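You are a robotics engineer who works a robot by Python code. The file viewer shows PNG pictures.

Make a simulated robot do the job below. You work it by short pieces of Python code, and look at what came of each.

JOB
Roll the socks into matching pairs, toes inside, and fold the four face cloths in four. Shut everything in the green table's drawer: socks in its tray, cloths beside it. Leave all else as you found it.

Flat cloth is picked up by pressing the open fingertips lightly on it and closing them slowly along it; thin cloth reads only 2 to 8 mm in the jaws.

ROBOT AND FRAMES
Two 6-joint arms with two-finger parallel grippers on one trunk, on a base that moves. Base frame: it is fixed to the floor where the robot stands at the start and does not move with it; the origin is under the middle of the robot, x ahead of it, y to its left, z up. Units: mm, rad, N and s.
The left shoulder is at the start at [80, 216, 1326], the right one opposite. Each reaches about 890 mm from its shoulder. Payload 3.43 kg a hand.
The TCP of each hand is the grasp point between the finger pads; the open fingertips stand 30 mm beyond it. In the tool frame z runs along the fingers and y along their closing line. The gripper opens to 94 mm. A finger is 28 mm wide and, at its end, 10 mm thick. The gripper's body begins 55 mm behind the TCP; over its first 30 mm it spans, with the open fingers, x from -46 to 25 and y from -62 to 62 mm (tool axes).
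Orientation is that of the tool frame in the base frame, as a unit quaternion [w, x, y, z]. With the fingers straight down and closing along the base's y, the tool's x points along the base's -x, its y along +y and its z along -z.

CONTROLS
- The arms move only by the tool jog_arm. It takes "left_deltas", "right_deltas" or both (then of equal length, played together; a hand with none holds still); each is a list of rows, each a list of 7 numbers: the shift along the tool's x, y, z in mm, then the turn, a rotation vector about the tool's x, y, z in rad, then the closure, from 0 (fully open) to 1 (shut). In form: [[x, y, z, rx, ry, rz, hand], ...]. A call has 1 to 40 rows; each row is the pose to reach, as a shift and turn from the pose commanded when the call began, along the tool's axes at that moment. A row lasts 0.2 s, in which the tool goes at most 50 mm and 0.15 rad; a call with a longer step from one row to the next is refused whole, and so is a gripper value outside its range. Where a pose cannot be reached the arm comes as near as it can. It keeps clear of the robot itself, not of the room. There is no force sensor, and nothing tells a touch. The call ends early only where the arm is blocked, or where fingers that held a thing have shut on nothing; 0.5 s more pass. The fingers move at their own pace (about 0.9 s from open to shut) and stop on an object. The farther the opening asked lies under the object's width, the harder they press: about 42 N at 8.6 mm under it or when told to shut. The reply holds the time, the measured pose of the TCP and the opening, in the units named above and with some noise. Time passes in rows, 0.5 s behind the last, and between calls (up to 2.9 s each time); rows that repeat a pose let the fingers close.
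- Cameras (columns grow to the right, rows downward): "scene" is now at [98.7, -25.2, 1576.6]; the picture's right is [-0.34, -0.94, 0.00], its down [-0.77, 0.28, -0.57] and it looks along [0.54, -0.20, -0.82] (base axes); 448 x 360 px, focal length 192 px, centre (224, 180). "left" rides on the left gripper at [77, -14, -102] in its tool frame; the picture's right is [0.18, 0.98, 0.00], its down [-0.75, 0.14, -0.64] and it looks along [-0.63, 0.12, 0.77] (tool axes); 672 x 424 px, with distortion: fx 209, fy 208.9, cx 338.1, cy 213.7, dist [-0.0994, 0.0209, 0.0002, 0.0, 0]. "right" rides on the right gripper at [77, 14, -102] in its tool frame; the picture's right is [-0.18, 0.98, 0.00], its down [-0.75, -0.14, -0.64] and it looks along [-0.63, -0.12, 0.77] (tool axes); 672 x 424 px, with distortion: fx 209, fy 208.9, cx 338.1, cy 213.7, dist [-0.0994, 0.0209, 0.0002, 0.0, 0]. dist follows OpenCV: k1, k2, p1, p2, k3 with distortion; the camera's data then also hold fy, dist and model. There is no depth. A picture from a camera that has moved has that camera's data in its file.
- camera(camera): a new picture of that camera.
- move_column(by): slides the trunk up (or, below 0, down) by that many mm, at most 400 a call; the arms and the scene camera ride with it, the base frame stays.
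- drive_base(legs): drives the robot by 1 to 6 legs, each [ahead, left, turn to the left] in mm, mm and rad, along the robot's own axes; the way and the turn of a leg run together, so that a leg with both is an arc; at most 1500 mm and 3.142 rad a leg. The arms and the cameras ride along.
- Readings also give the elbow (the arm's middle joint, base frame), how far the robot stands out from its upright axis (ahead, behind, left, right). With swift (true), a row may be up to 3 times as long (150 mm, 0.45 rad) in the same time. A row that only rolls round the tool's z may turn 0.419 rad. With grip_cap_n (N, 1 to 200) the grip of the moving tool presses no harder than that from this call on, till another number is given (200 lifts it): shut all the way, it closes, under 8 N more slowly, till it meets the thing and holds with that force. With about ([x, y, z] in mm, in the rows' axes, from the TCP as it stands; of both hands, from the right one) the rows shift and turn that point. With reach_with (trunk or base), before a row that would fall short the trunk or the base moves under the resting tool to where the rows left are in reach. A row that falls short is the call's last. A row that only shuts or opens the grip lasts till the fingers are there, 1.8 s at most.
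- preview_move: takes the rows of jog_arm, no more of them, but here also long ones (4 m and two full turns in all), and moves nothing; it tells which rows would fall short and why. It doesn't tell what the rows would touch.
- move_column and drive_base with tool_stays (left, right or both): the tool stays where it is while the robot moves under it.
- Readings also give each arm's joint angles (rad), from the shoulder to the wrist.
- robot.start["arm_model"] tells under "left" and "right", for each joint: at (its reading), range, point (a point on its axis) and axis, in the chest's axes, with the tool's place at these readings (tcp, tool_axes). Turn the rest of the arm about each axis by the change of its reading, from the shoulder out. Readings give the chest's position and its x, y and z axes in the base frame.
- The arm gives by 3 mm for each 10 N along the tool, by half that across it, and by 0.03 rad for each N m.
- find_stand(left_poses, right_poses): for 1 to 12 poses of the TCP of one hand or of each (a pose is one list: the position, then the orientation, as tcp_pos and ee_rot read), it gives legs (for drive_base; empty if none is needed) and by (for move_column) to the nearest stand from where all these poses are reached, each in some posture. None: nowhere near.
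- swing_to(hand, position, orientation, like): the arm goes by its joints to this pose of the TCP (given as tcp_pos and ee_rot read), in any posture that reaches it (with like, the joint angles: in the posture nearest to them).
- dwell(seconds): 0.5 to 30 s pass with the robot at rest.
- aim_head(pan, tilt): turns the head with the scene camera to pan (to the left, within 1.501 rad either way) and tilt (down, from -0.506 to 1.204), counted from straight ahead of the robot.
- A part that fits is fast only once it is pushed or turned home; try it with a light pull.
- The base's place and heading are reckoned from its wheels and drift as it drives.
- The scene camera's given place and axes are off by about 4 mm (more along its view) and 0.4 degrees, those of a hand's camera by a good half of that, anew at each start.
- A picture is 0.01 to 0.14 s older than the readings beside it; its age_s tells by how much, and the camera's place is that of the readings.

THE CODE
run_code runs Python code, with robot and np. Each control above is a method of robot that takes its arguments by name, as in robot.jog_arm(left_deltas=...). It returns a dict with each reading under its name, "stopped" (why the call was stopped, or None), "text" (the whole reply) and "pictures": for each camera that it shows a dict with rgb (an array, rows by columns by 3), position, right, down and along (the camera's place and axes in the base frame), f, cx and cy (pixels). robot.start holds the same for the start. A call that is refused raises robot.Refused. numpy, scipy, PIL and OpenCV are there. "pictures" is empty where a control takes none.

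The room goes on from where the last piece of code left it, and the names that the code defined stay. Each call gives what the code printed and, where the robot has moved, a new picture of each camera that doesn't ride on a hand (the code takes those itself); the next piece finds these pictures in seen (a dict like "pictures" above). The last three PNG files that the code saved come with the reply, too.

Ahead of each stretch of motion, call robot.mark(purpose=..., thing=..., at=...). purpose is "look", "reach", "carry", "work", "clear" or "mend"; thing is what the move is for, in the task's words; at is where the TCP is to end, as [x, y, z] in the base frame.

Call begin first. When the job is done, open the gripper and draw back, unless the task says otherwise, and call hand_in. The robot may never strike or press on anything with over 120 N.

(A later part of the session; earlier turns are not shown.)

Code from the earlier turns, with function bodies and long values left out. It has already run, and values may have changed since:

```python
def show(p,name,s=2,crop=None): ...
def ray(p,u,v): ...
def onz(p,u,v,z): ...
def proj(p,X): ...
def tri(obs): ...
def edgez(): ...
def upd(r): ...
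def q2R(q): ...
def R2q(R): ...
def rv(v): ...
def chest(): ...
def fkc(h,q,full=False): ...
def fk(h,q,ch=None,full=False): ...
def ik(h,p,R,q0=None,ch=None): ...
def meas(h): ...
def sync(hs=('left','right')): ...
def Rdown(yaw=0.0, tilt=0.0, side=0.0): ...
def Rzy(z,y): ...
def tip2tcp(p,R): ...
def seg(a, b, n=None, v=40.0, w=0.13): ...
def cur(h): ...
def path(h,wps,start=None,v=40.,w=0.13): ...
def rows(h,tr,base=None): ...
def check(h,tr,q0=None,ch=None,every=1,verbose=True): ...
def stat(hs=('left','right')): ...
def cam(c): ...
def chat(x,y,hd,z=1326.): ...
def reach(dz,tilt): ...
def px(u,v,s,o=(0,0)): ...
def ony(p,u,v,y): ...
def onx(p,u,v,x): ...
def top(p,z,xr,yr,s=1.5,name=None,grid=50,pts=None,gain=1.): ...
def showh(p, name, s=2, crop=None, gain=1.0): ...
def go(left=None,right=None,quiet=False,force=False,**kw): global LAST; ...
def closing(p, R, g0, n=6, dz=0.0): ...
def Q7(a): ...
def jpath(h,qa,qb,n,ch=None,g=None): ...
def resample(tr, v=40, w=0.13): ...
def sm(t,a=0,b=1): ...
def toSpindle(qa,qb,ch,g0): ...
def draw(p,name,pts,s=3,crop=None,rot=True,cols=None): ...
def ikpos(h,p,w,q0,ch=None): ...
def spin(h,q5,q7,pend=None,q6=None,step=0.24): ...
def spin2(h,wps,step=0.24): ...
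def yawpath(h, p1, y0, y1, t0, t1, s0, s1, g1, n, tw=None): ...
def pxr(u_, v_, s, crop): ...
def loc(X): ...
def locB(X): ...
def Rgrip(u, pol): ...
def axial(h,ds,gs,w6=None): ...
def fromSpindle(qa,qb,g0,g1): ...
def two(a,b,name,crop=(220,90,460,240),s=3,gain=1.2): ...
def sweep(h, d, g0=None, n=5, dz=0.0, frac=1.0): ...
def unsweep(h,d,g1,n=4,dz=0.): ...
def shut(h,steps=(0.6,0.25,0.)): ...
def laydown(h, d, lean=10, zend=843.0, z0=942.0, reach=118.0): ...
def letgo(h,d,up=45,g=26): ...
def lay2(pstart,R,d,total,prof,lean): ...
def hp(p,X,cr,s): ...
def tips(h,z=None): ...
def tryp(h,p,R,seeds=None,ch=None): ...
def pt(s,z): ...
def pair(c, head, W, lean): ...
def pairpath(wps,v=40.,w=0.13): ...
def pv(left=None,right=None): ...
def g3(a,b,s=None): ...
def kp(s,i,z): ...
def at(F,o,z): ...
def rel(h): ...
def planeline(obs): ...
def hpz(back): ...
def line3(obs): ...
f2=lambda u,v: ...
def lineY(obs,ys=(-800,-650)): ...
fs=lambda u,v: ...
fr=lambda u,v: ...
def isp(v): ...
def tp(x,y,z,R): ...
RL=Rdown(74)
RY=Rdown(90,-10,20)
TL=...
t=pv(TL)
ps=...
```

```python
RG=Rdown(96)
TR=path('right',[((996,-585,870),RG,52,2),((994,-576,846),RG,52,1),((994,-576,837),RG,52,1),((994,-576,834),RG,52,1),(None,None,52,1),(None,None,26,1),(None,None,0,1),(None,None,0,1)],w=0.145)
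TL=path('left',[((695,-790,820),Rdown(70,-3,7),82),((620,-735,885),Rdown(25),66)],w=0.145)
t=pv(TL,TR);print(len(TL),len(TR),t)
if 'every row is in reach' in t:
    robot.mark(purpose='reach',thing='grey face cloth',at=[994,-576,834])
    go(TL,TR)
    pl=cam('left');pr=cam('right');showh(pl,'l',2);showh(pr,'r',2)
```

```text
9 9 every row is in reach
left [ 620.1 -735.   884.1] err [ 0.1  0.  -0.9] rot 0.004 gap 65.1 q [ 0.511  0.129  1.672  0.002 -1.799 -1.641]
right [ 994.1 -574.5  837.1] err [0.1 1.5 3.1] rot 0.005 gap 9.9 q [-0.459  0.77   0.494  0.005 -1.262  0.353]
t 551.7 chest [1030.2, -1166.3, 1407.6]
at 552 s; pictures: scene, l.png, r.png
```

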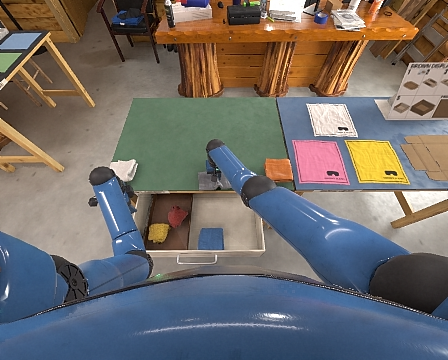

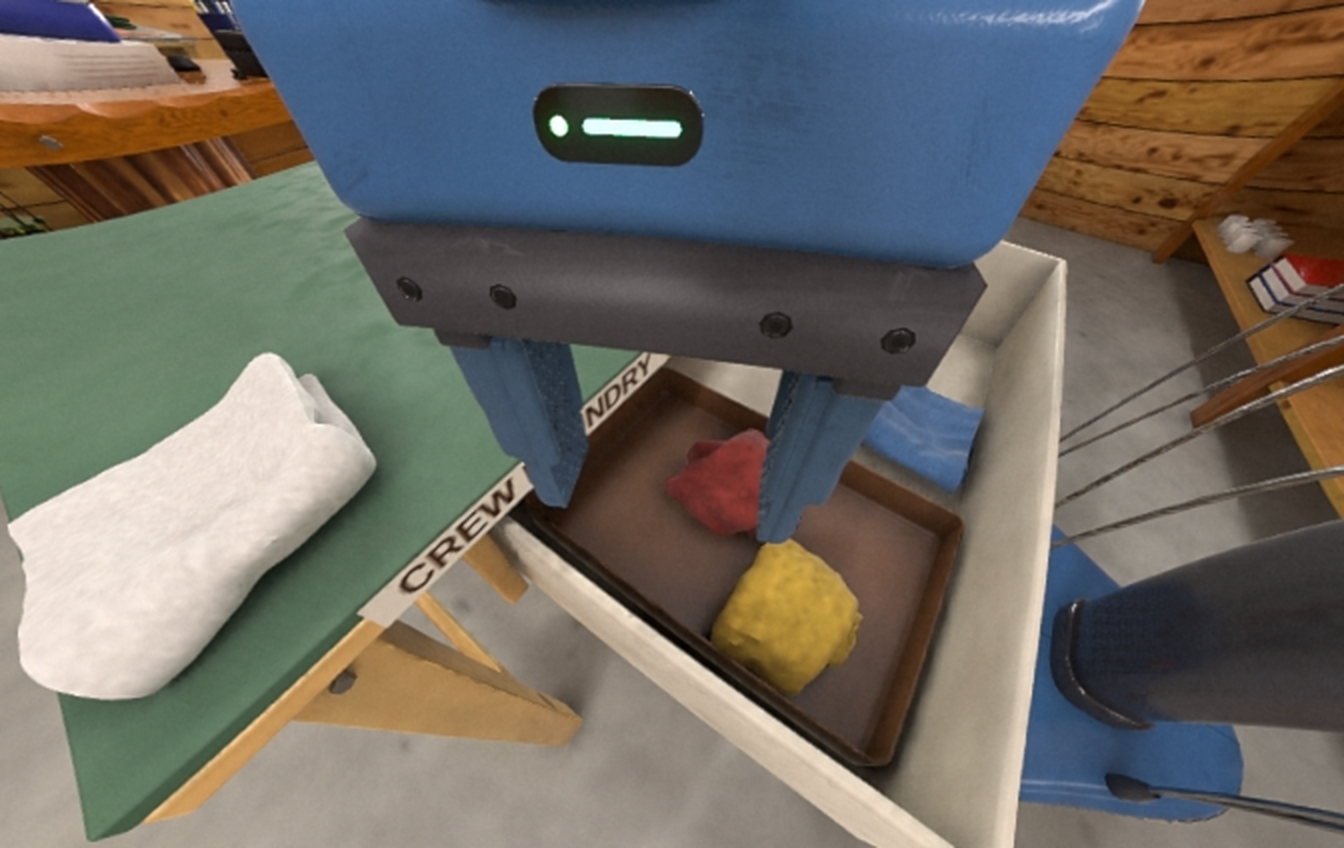

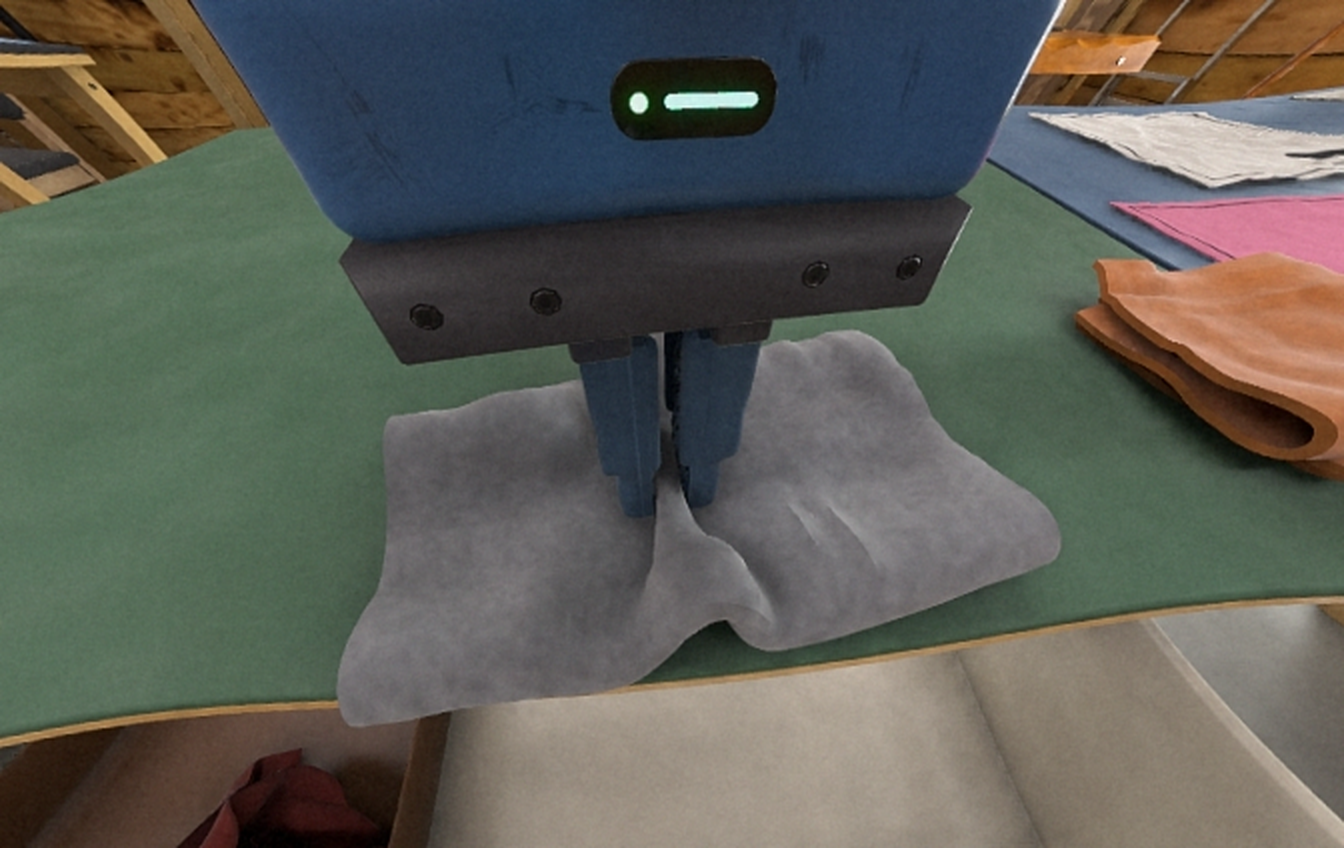

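```python
robot.mark(purpose='work',thing='grey face cloth',at=[1112,-706,661])
TR=path('right',[((994,-576,870),RG,0,1),((994,-578,910),RG,0,1),((992,-590,945),RG,0,1),((985,-620,960),RG,0,1),((965,-675,955),Rdown(94),0,2),((940,-716,925),Rdown(92),0,2),((928,-720,880),Rdown(92),0,2)],w=0.145)
check('right',TR);t=pv(None,TR);print(len(TR),t)
```

```text
right n 10 maxerr 0.0 at 0 min [-0.72  0.37  0.75  0.   -1.89  0.35] max [-0.46  0.69  1.47  0.   -1.44  0.68] end [-0.72  0.37  1.32  0.   -1.69  0.68] maxstep 0.20
10 every row is in reach
at 552 s; pictures: scene
```

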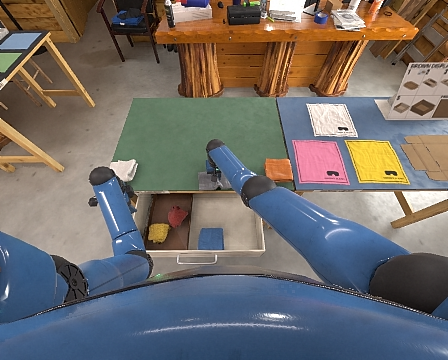

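```python
go(None,TR)
pl=cam('left');pr=cam('right');ps=cam('scene');showh(pr,'r',2);show(ps,'s',6,(130,130,300,270));showh(pl,'l',2)
```

```text
right [ 929.1 -720.4  879.2] err [ 1.1 -0.4 -0.8] rot 0.003 gap 9.0 q [-0.717  0.367  1.326  0.002 -1.691  0.677]
t 554.1 chest [1030.3, -1165.5, 1407.6]
at 555 s; pictures: scene, r.png, s.png, l.png
```

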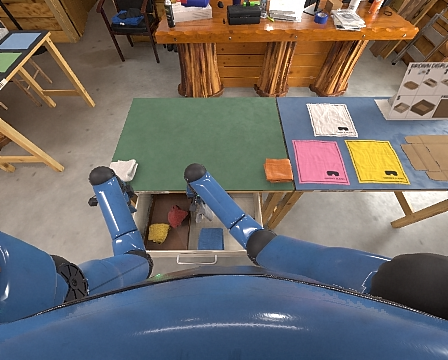

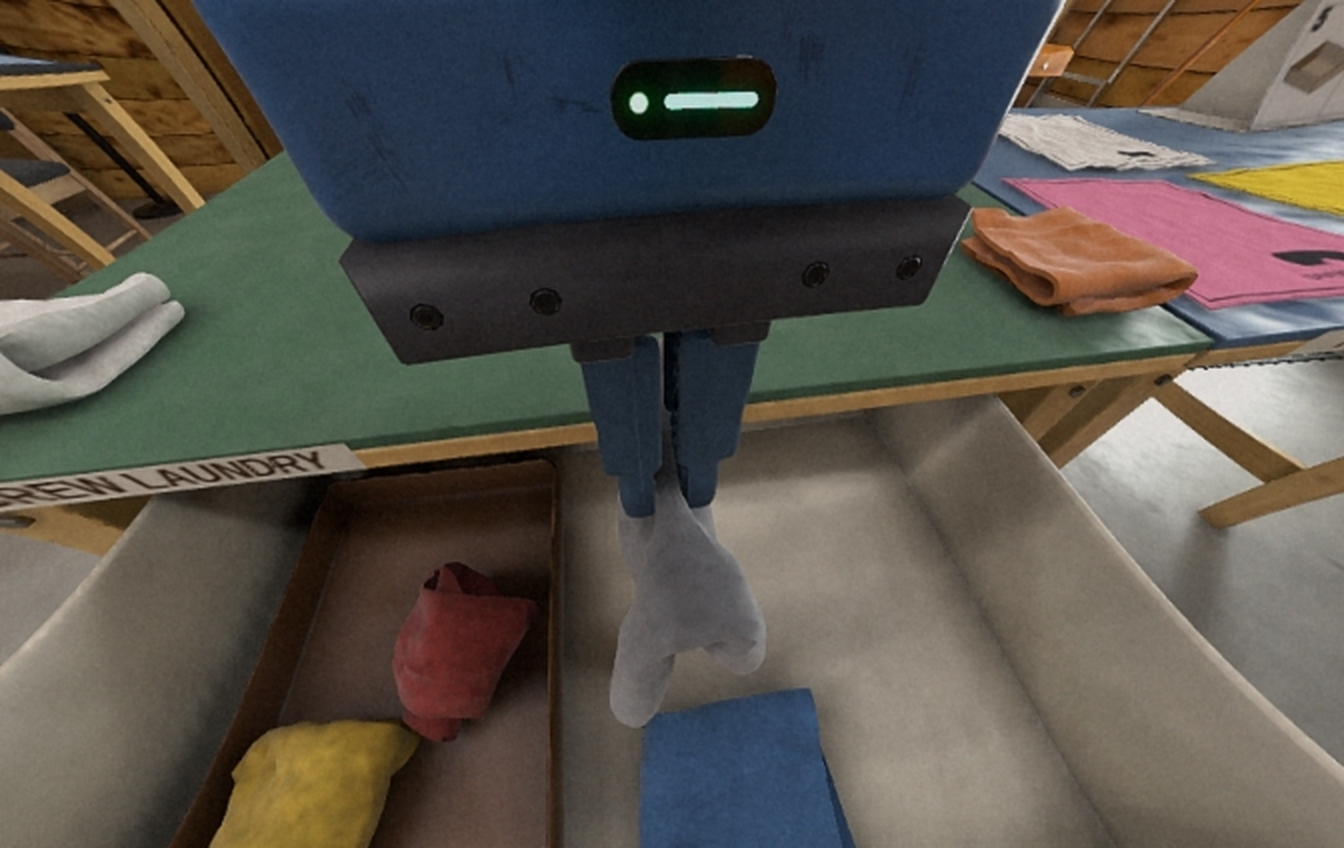

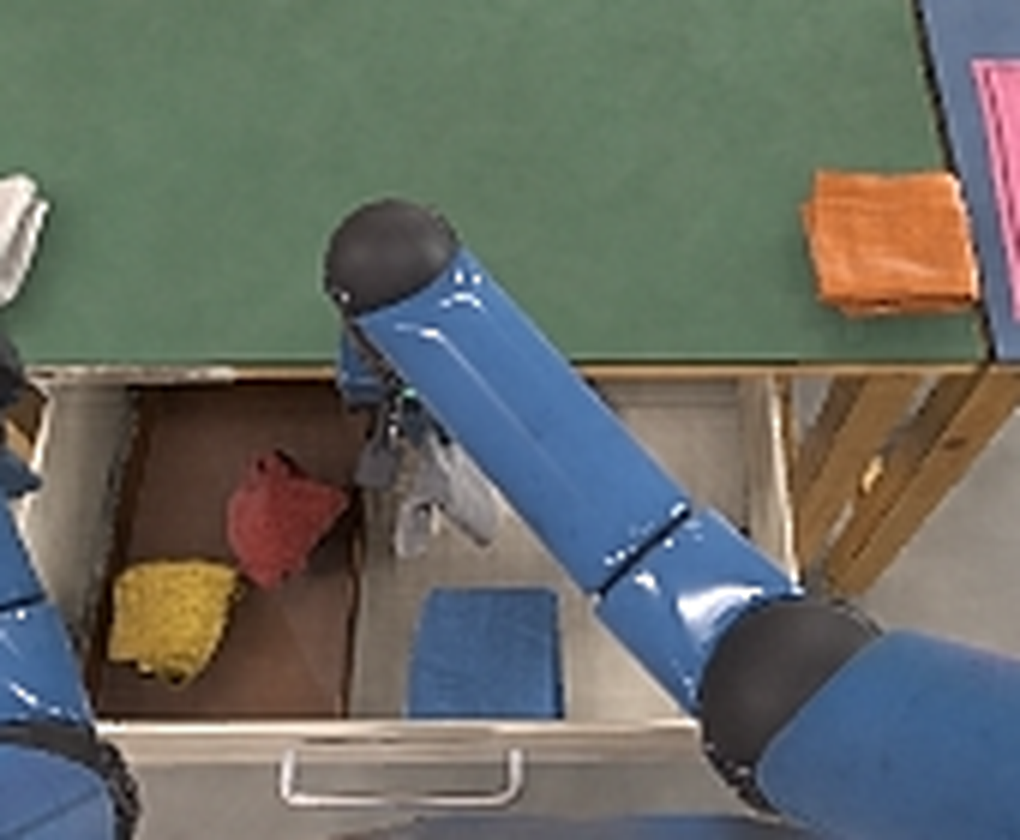

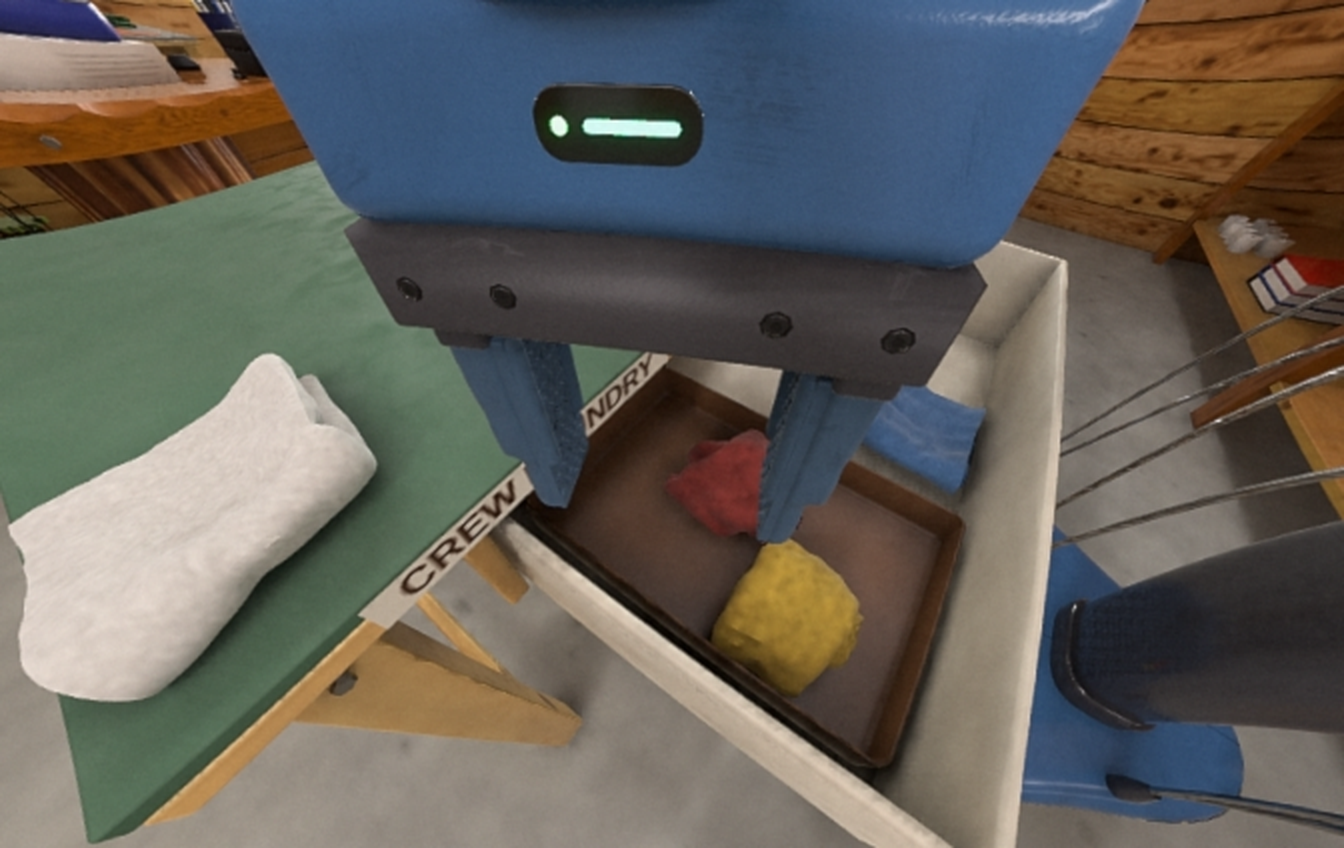

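```python
full=(0,0,672,424)
print('R end',tri([(pr,*pxr(746,671,2,full)),(ps,*px(488,545,6,(130,130)))]))
print('L end',tri([(pr,*pxr(632,724,2,full)),(ps,*px(405,556,6,(130,130)))]))
showh(pr,'r',7,(270,40,390,200),gain=1.6);show(ps,'s',16,(180,190,230,235))
```

```text
R end (array([ 966.3, -768.3,  720.6]), [0.1, 0.1])
L end (array([ 902.3, -785.8,  747.6]), [0.4, 0.4])
at 555 s; pictures: r.png, s.png
```

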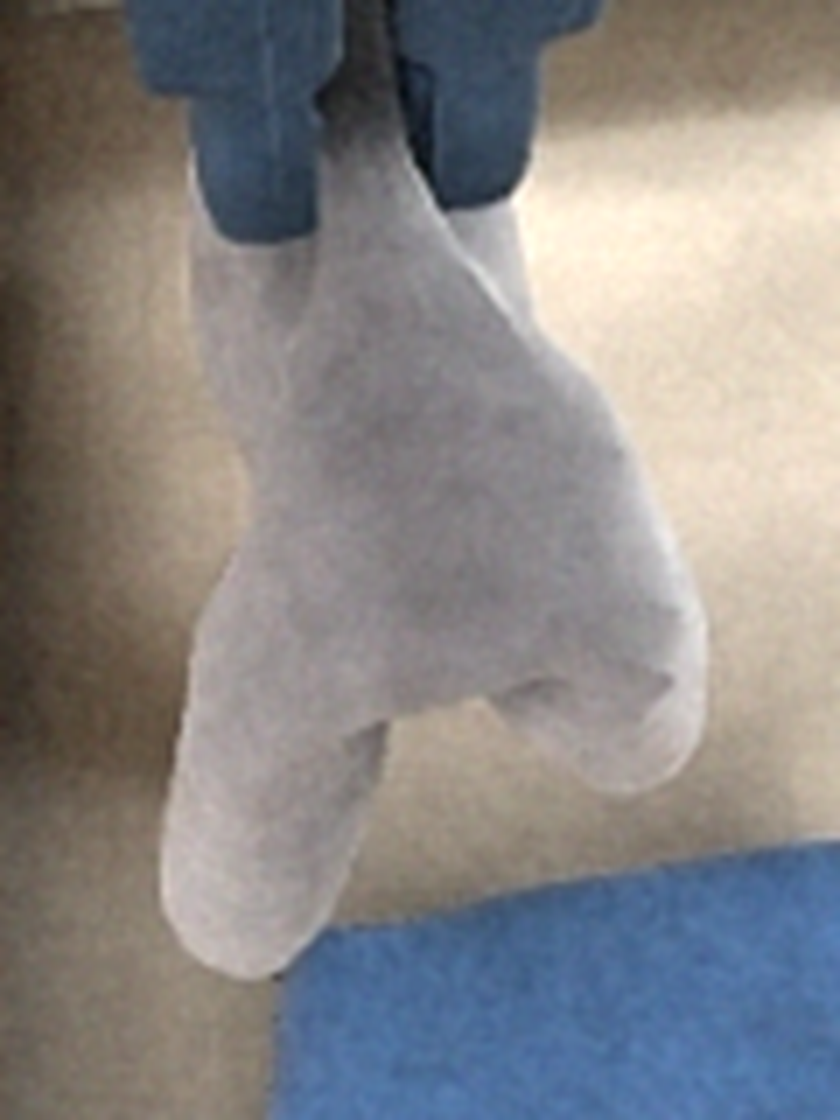

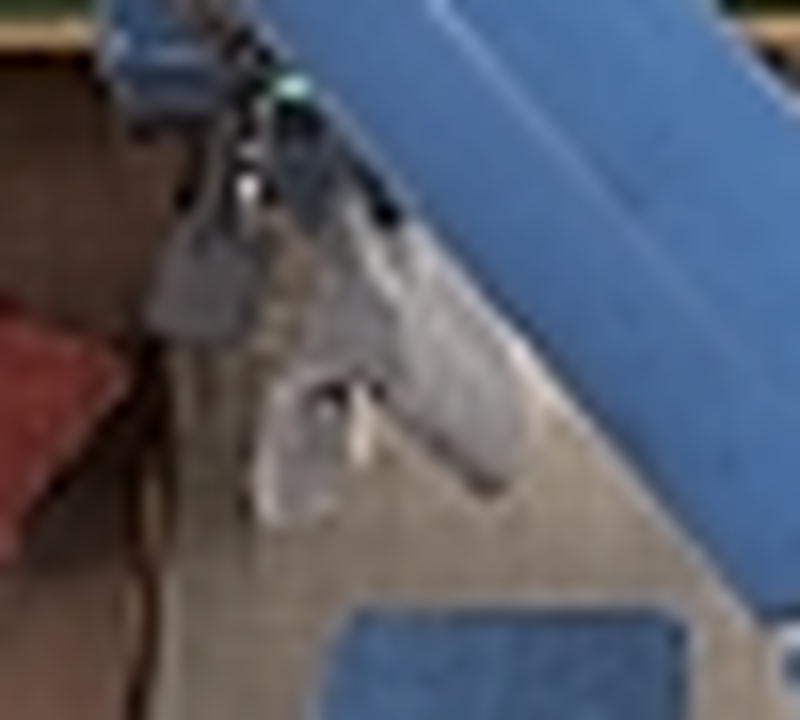

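```python
def RGl(s): return Rdown(92,0,s)
TR=path('right',[((930,-717,835),RGl(7),0,1),((932,-712,795),RGl(14),0,1),((936,-707,772),RGl(20),0,1),((950,-706,760),RGl(20),0,1),((974,-706,750),RGl(20),0,1),((1002,-706,739),RGl(19),0,1),((1031,-706,725),RGl(18),0,1)],w=0.145)
check('right',TR);t=pv(None,TR);print(len(TR),t)
if 'every row is in reach' in t:
    go(None,TR)
    pr=cam('right');ps=cam('scene');showh(pr,'r',2,gain=1.3);show(ps,'s',6,(130,130,300,270))
```

```text
right n 7 maxerr 0.0 at 2 min [-0.67  0.26  0.95  0.1  -1.49  0.21] max [-0.38  0.33  1.23  0.35 -1.12  0.63] end [-0.38  0.26  0.95  0.33 -1.12  0.21] maxstep 0.20
7 every row is in reach
right [1032.3 -706.4  724.4] err [ 1.3 -0.4 -0.6] rot 0.005 gap 9.0 q [-0.377  0.255  0.955  0.332 -1.126  0.213]
t 557.2 chest [1030.3, -1165.6, 1407.6]
at 557 s; pictures: scene, r.png, s.png
```

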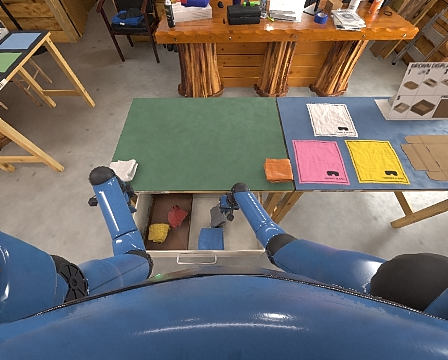

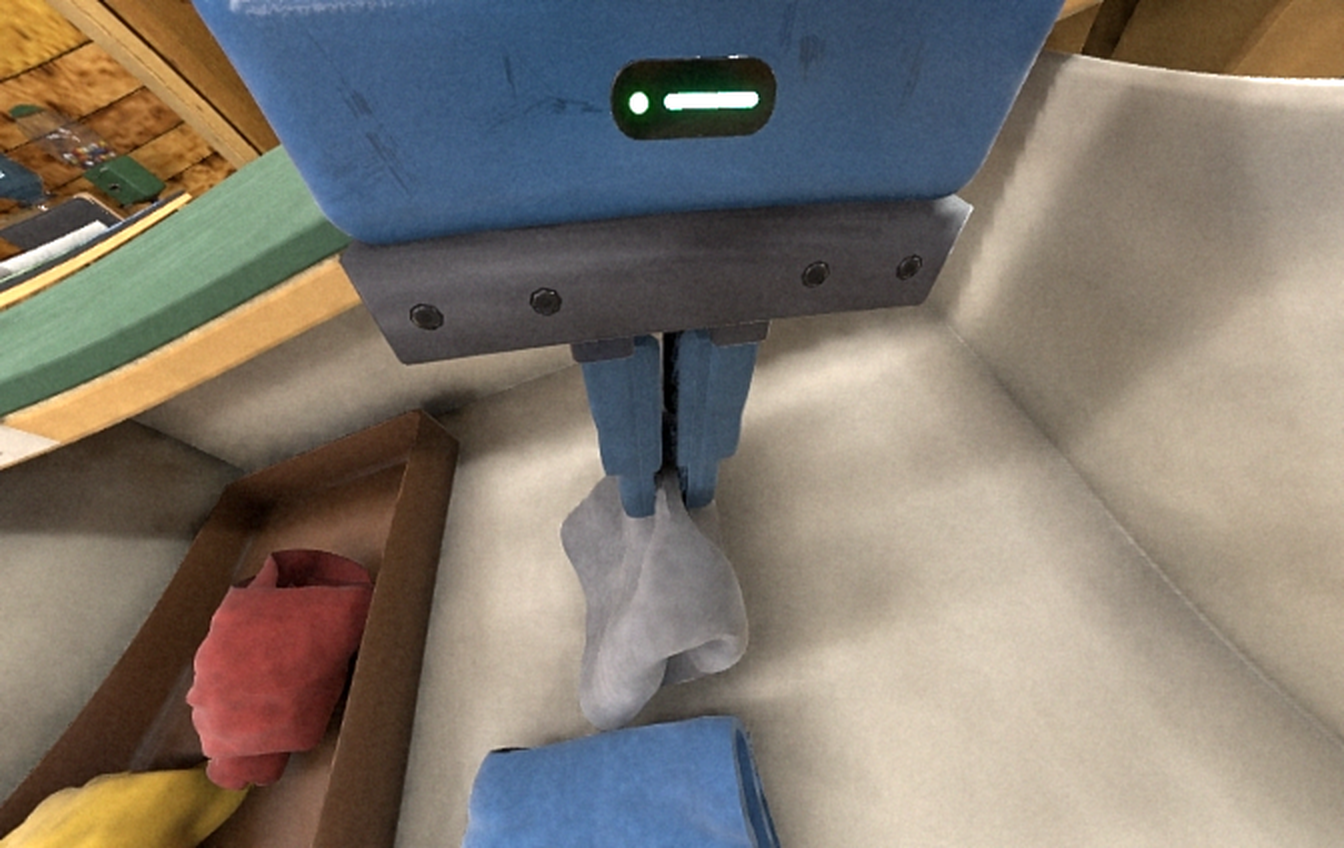

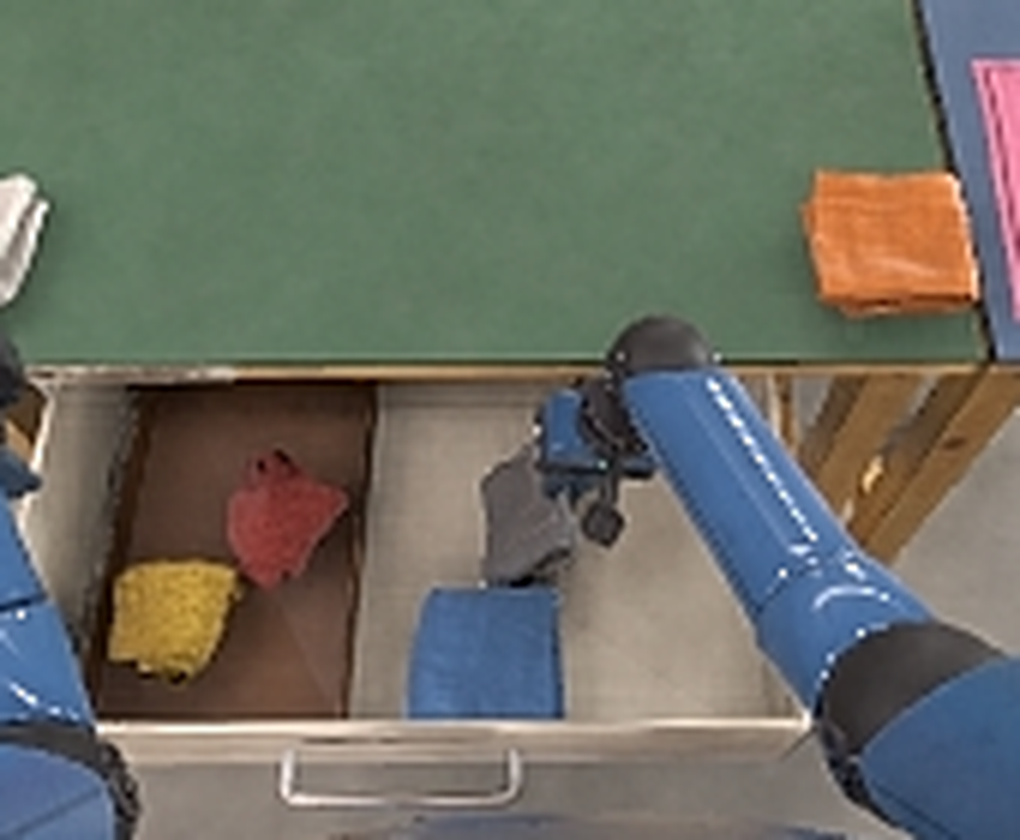

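```python
TR=path('right',[((1058,-706,708),RGl(16),0,1),((1082,-706,689),RGl(14),0,1),((1101,-706,672),RGl(12),0,1),((1112,-706,660),RGl(11),0,1)],w=0.145)
check('right',TR);t=pv(None,TR);print(len(TR),t)
if 'every row is in reach' in t:
    go(None,TR)
    pr=cam('right');ps=cam('scene');showh(pr,'r',2,gain=1.3);show(ps,'s',6,(130,130,300,270))
```

```text
right n 4 maxerr 0.0 at 3 min [-0.33  0.26  0.57  0.24 -1.09  0.06] max [-0.25  0.36  0.9   0.3  -0.9   0.17] end [-0.25  0.36  0.57  0.24 -0.9   0.06] maxstep 0.12
4 every row is in reach
right [1113.3 -706.7  660.1] err [ 1.3 -0.7  0.1] rot 0.008 gap 8.7 q [-0.241  0.351  0.583  0.248 -0.906  0.054]
t 558.6 chest [1030.4, -1166.0, 1407.6]
at 559 s; pictures: scene, r.png, s.png
```

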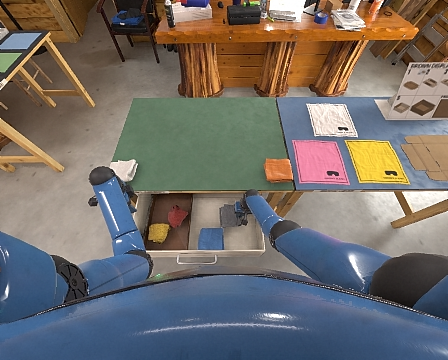

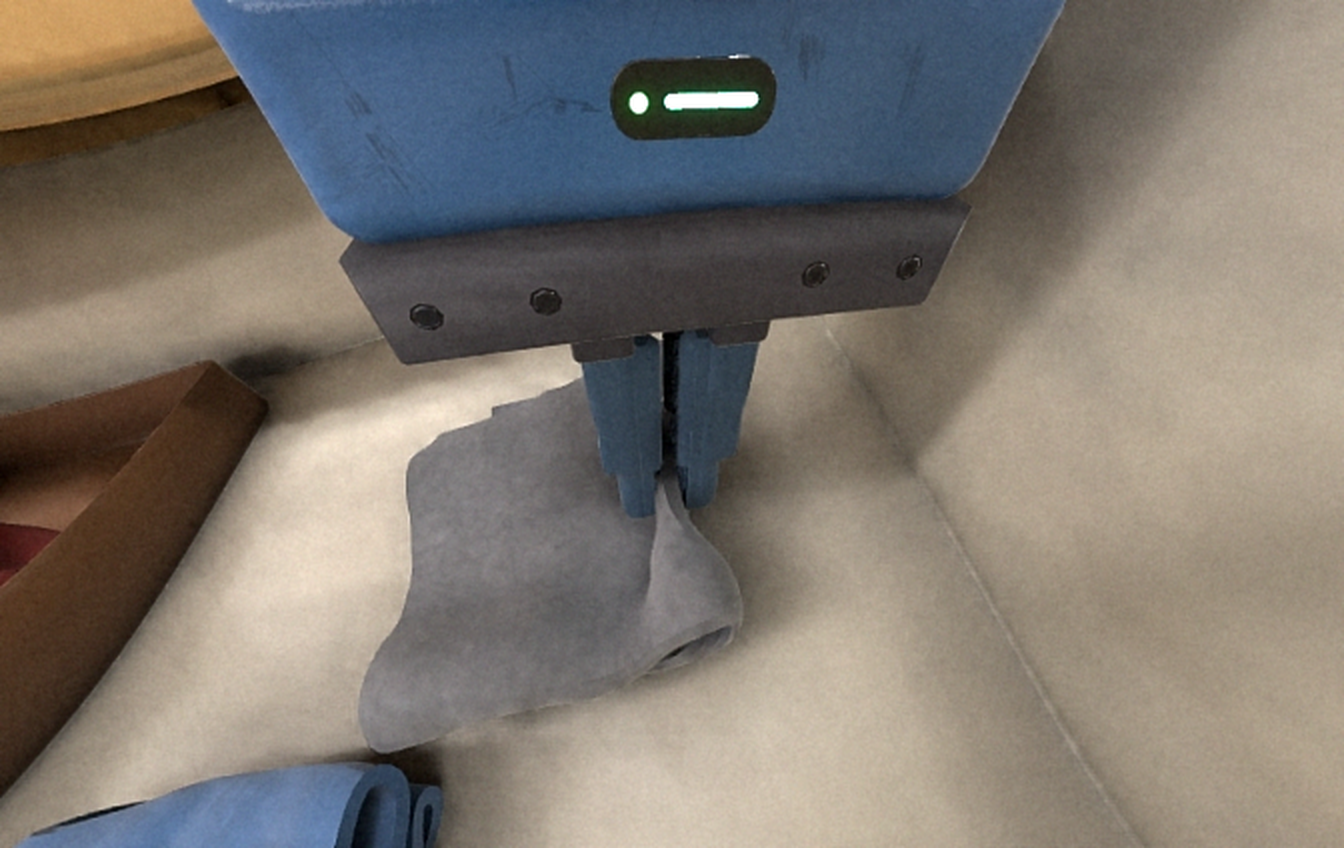

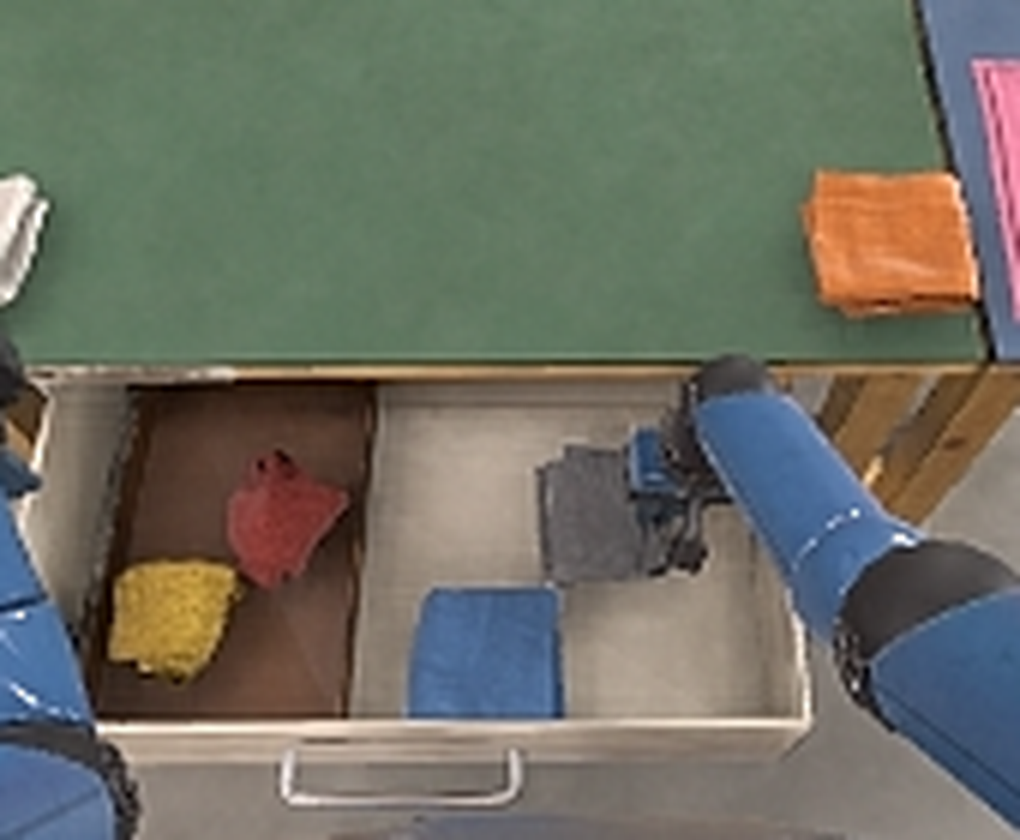

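```python
showh(pr,'r',5,(280,30,510,260),gain=1.6)
top(pr,622,(960,1180),(-810,-600),5,'tr',gain=1.5)
top(ps,625,(960,1180),(-810,-600),5,'ts',gain=1.3)
```

```text
at 559 s; pictures: r.png, tr.png, ts.png
```

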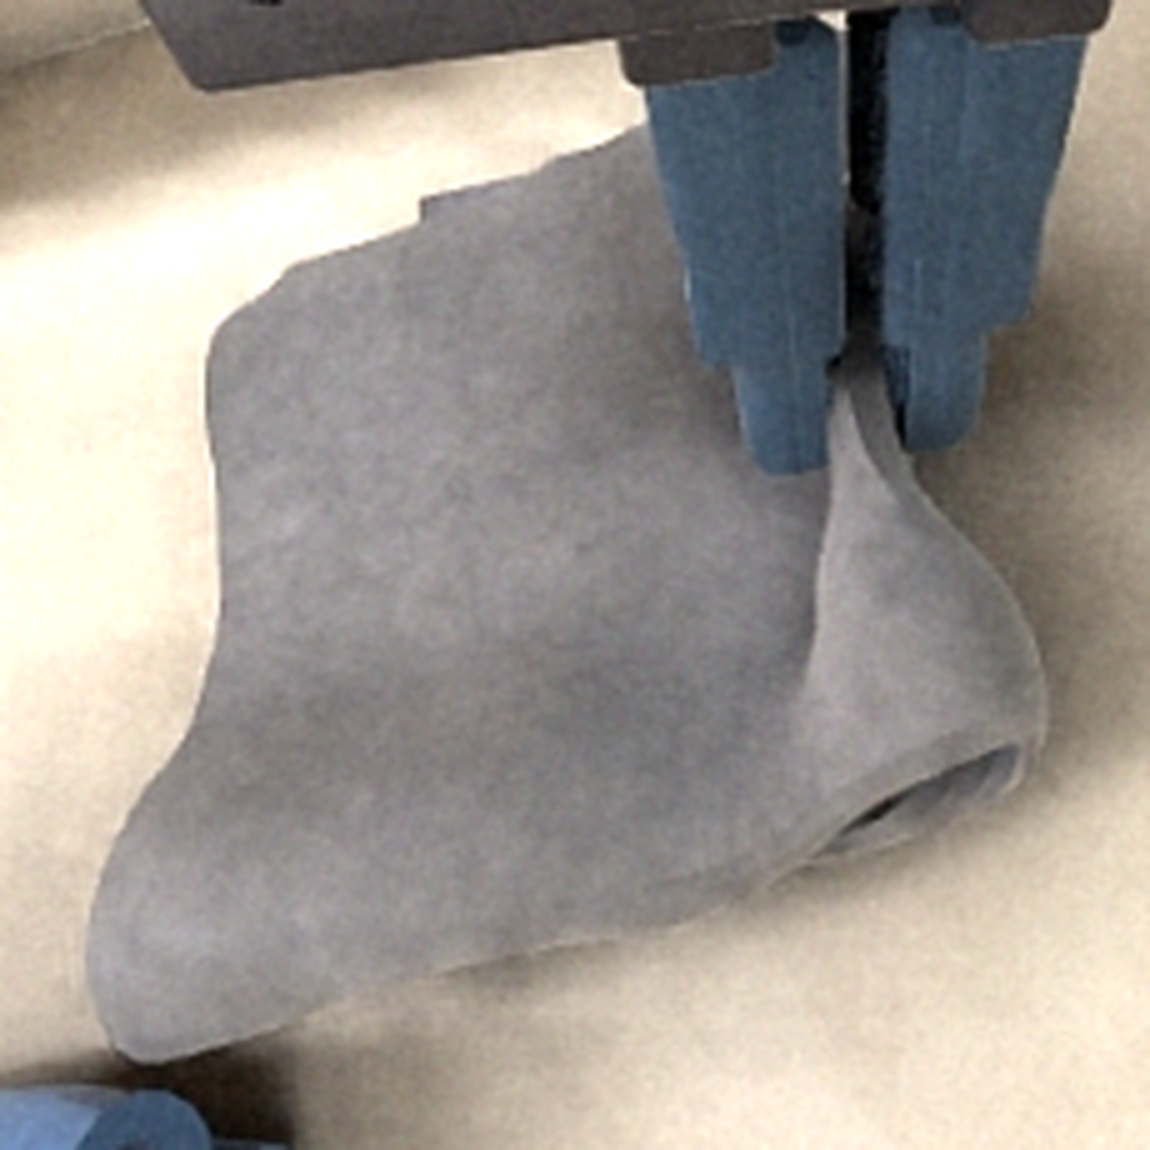

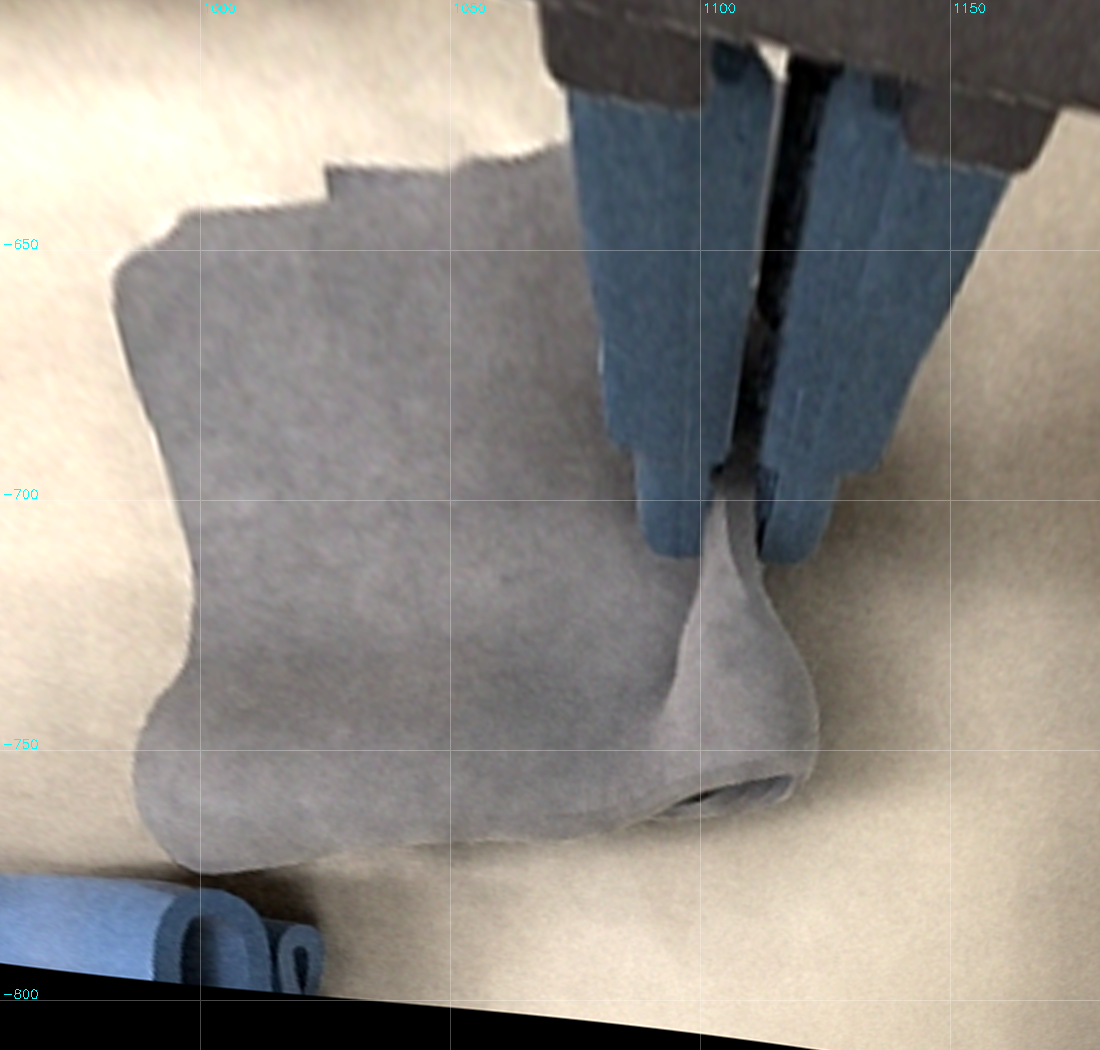

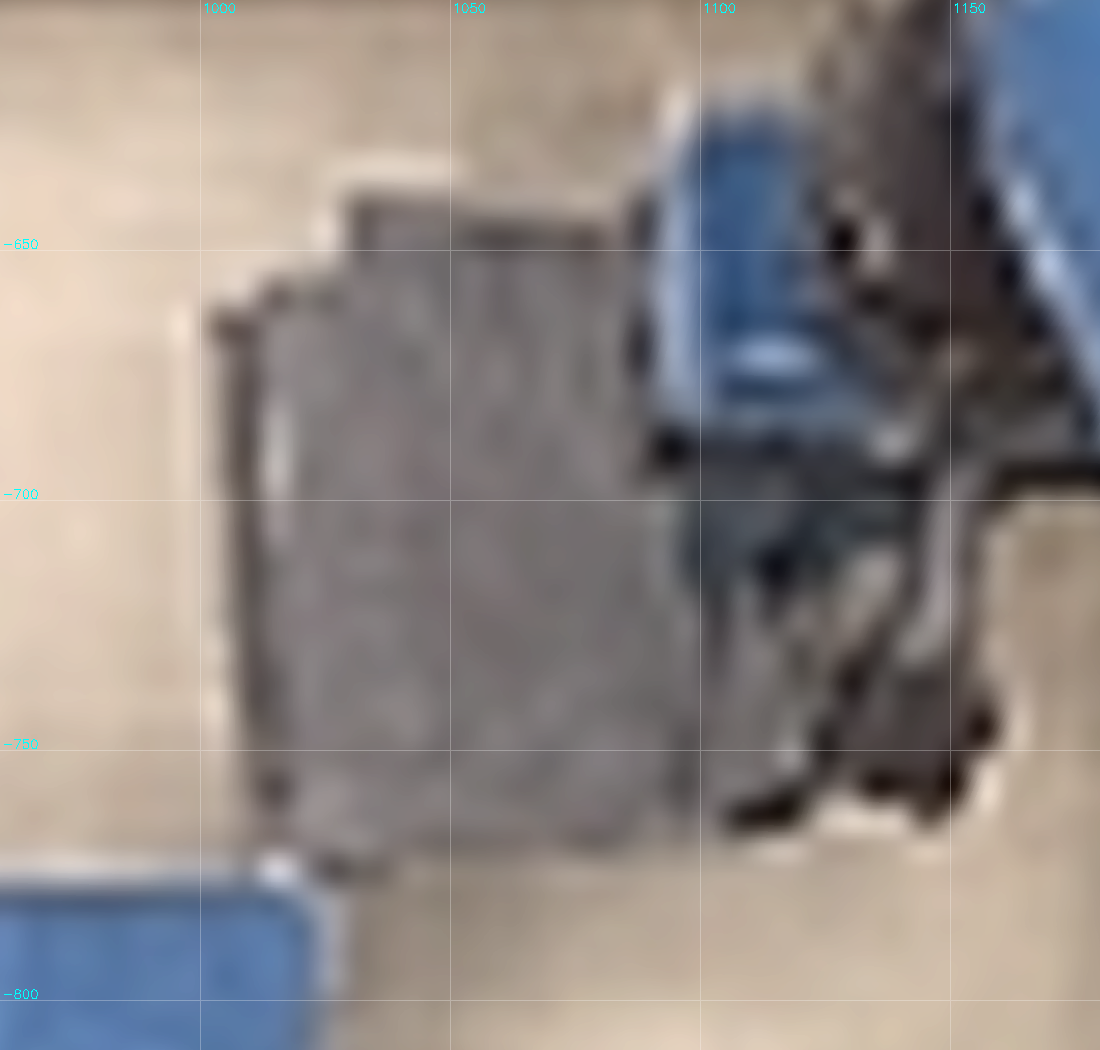

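```python
robot.mark(purpose='clear',thing='grey face cloth',at=[1125,-735,740])
TR=path('right',[((1115,-706,659),RGl(10),24,1),((1123,-706,659),RGl(6),44,1),((1131,-706,660),RGl(2),56,1),((1137,-706,663),RGl(-3),56,1),((1138,-707,682),RGl(-5),56,1),((1134,-716,712),RGl(-5),56,1),((1125,-735,740),RGl(-3),56,1)],w=0.145)
check('right',TR);t=pv(None,TR);print(len(TR),t)
if 'every row is in reach' in t:
    go(None,TR)
    pr=cam('right');ps=cam('scene');showh(pr,'r',2,gain=1.3)
    top(pr,622,(960,1200),(-810,-600),4,'tr',gain=1.5)
    top(ps,625,(960,1200),(-810,-600),4,'ts',gain=1.3)
```

```text
right n 7 maxerr 0.0 at 4 min [-0.36  0.1   0.56 -0.09 -1.36  0.08] max [-0.25  0.36  1.24  0.22 -0.9   0.34] end [-0.36  0.1   1.24 -0.05 -1.36  0.34] maxstep 0.25
7 every row is in reach
right [1126.  -735.3  739.4] err [ 1.  -0.3 -0.6] rot 0.004 gap 55.5 q [-0.36   0.098  1.251 -0.049 -1.365  0.337]
t 560.6 chest [1030.4, -1165.0, 1407.6]
at 561 s; pictures: scene, r.png, tr.png, ts.png
```

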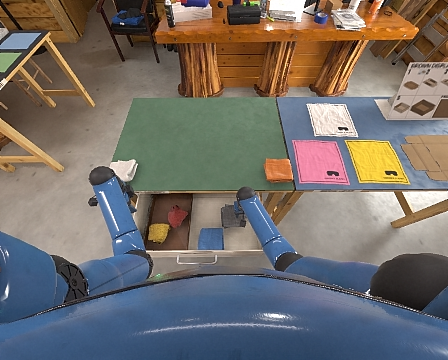

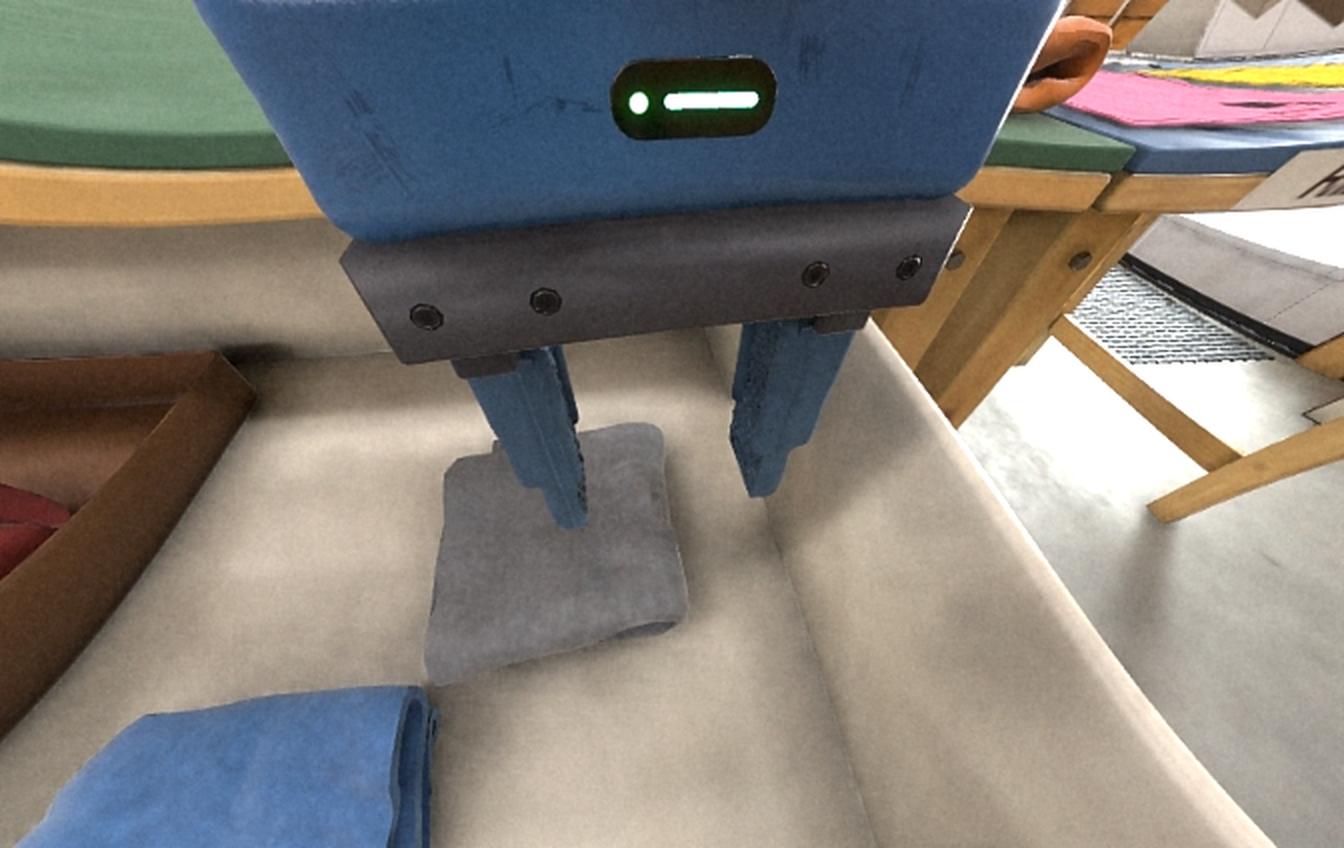

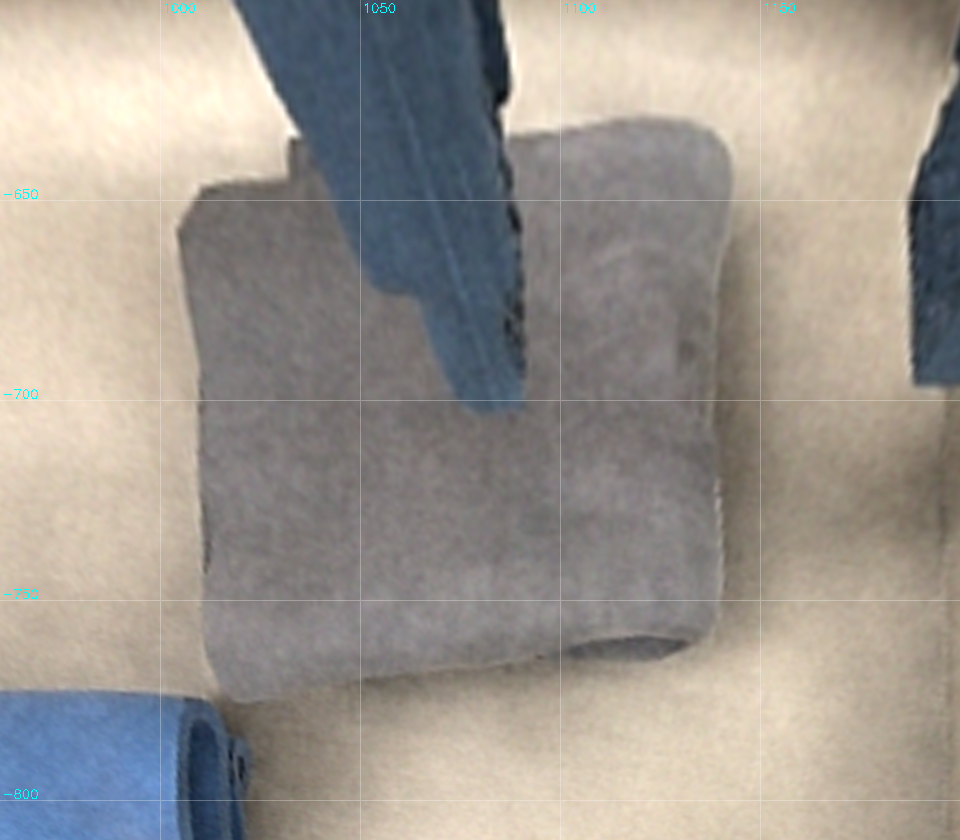

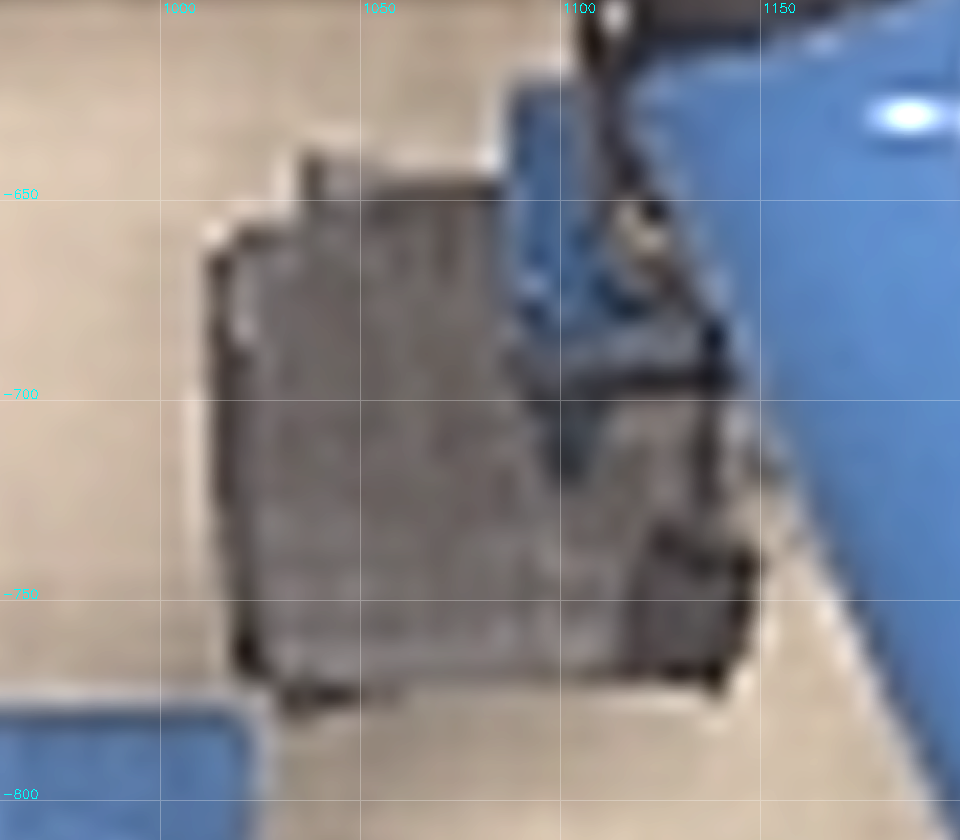

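```python
robot.mark(purpose='reach',thing='white face cloth',at=[505,-540,842])
TL=path('left',[((560,-640,920),Rdown(10),64),((510,-545,915),Rdown(0),64)],w=0.145)
check('left',TL);t=pv(TL);print(len(TL),t)
if 'every row is in reach' in t:
    go(TL)
    pl=cam('left');showh(pl,'l',2)
    top(pl,820,(400,640),(-660,-420),4,'tl')
```

```text
left n 6 maxerr 0.0 at 5 min [ 0.52  0.23  0.31  0.   -1.81 -2.08] max [ 0.52  0.99  1.57  0.   -1.3  -1.73] end [ 0.52  0.99  0.31  0.   -1.3  -2.08] maxstep 0.54
6 every row is in reach
left [ 510.3 -544.4  914.1] err [ 0.3  0.6 -0.9] rot 0.003 gap 65.1 q [ 0.517  1.019  0.25   0.002 -1.269 -2.086]
t 562.7 chest [1030.3, -1164.9, 1408.0]
at 563 s; pictures: scene, l.png, tl.png
```

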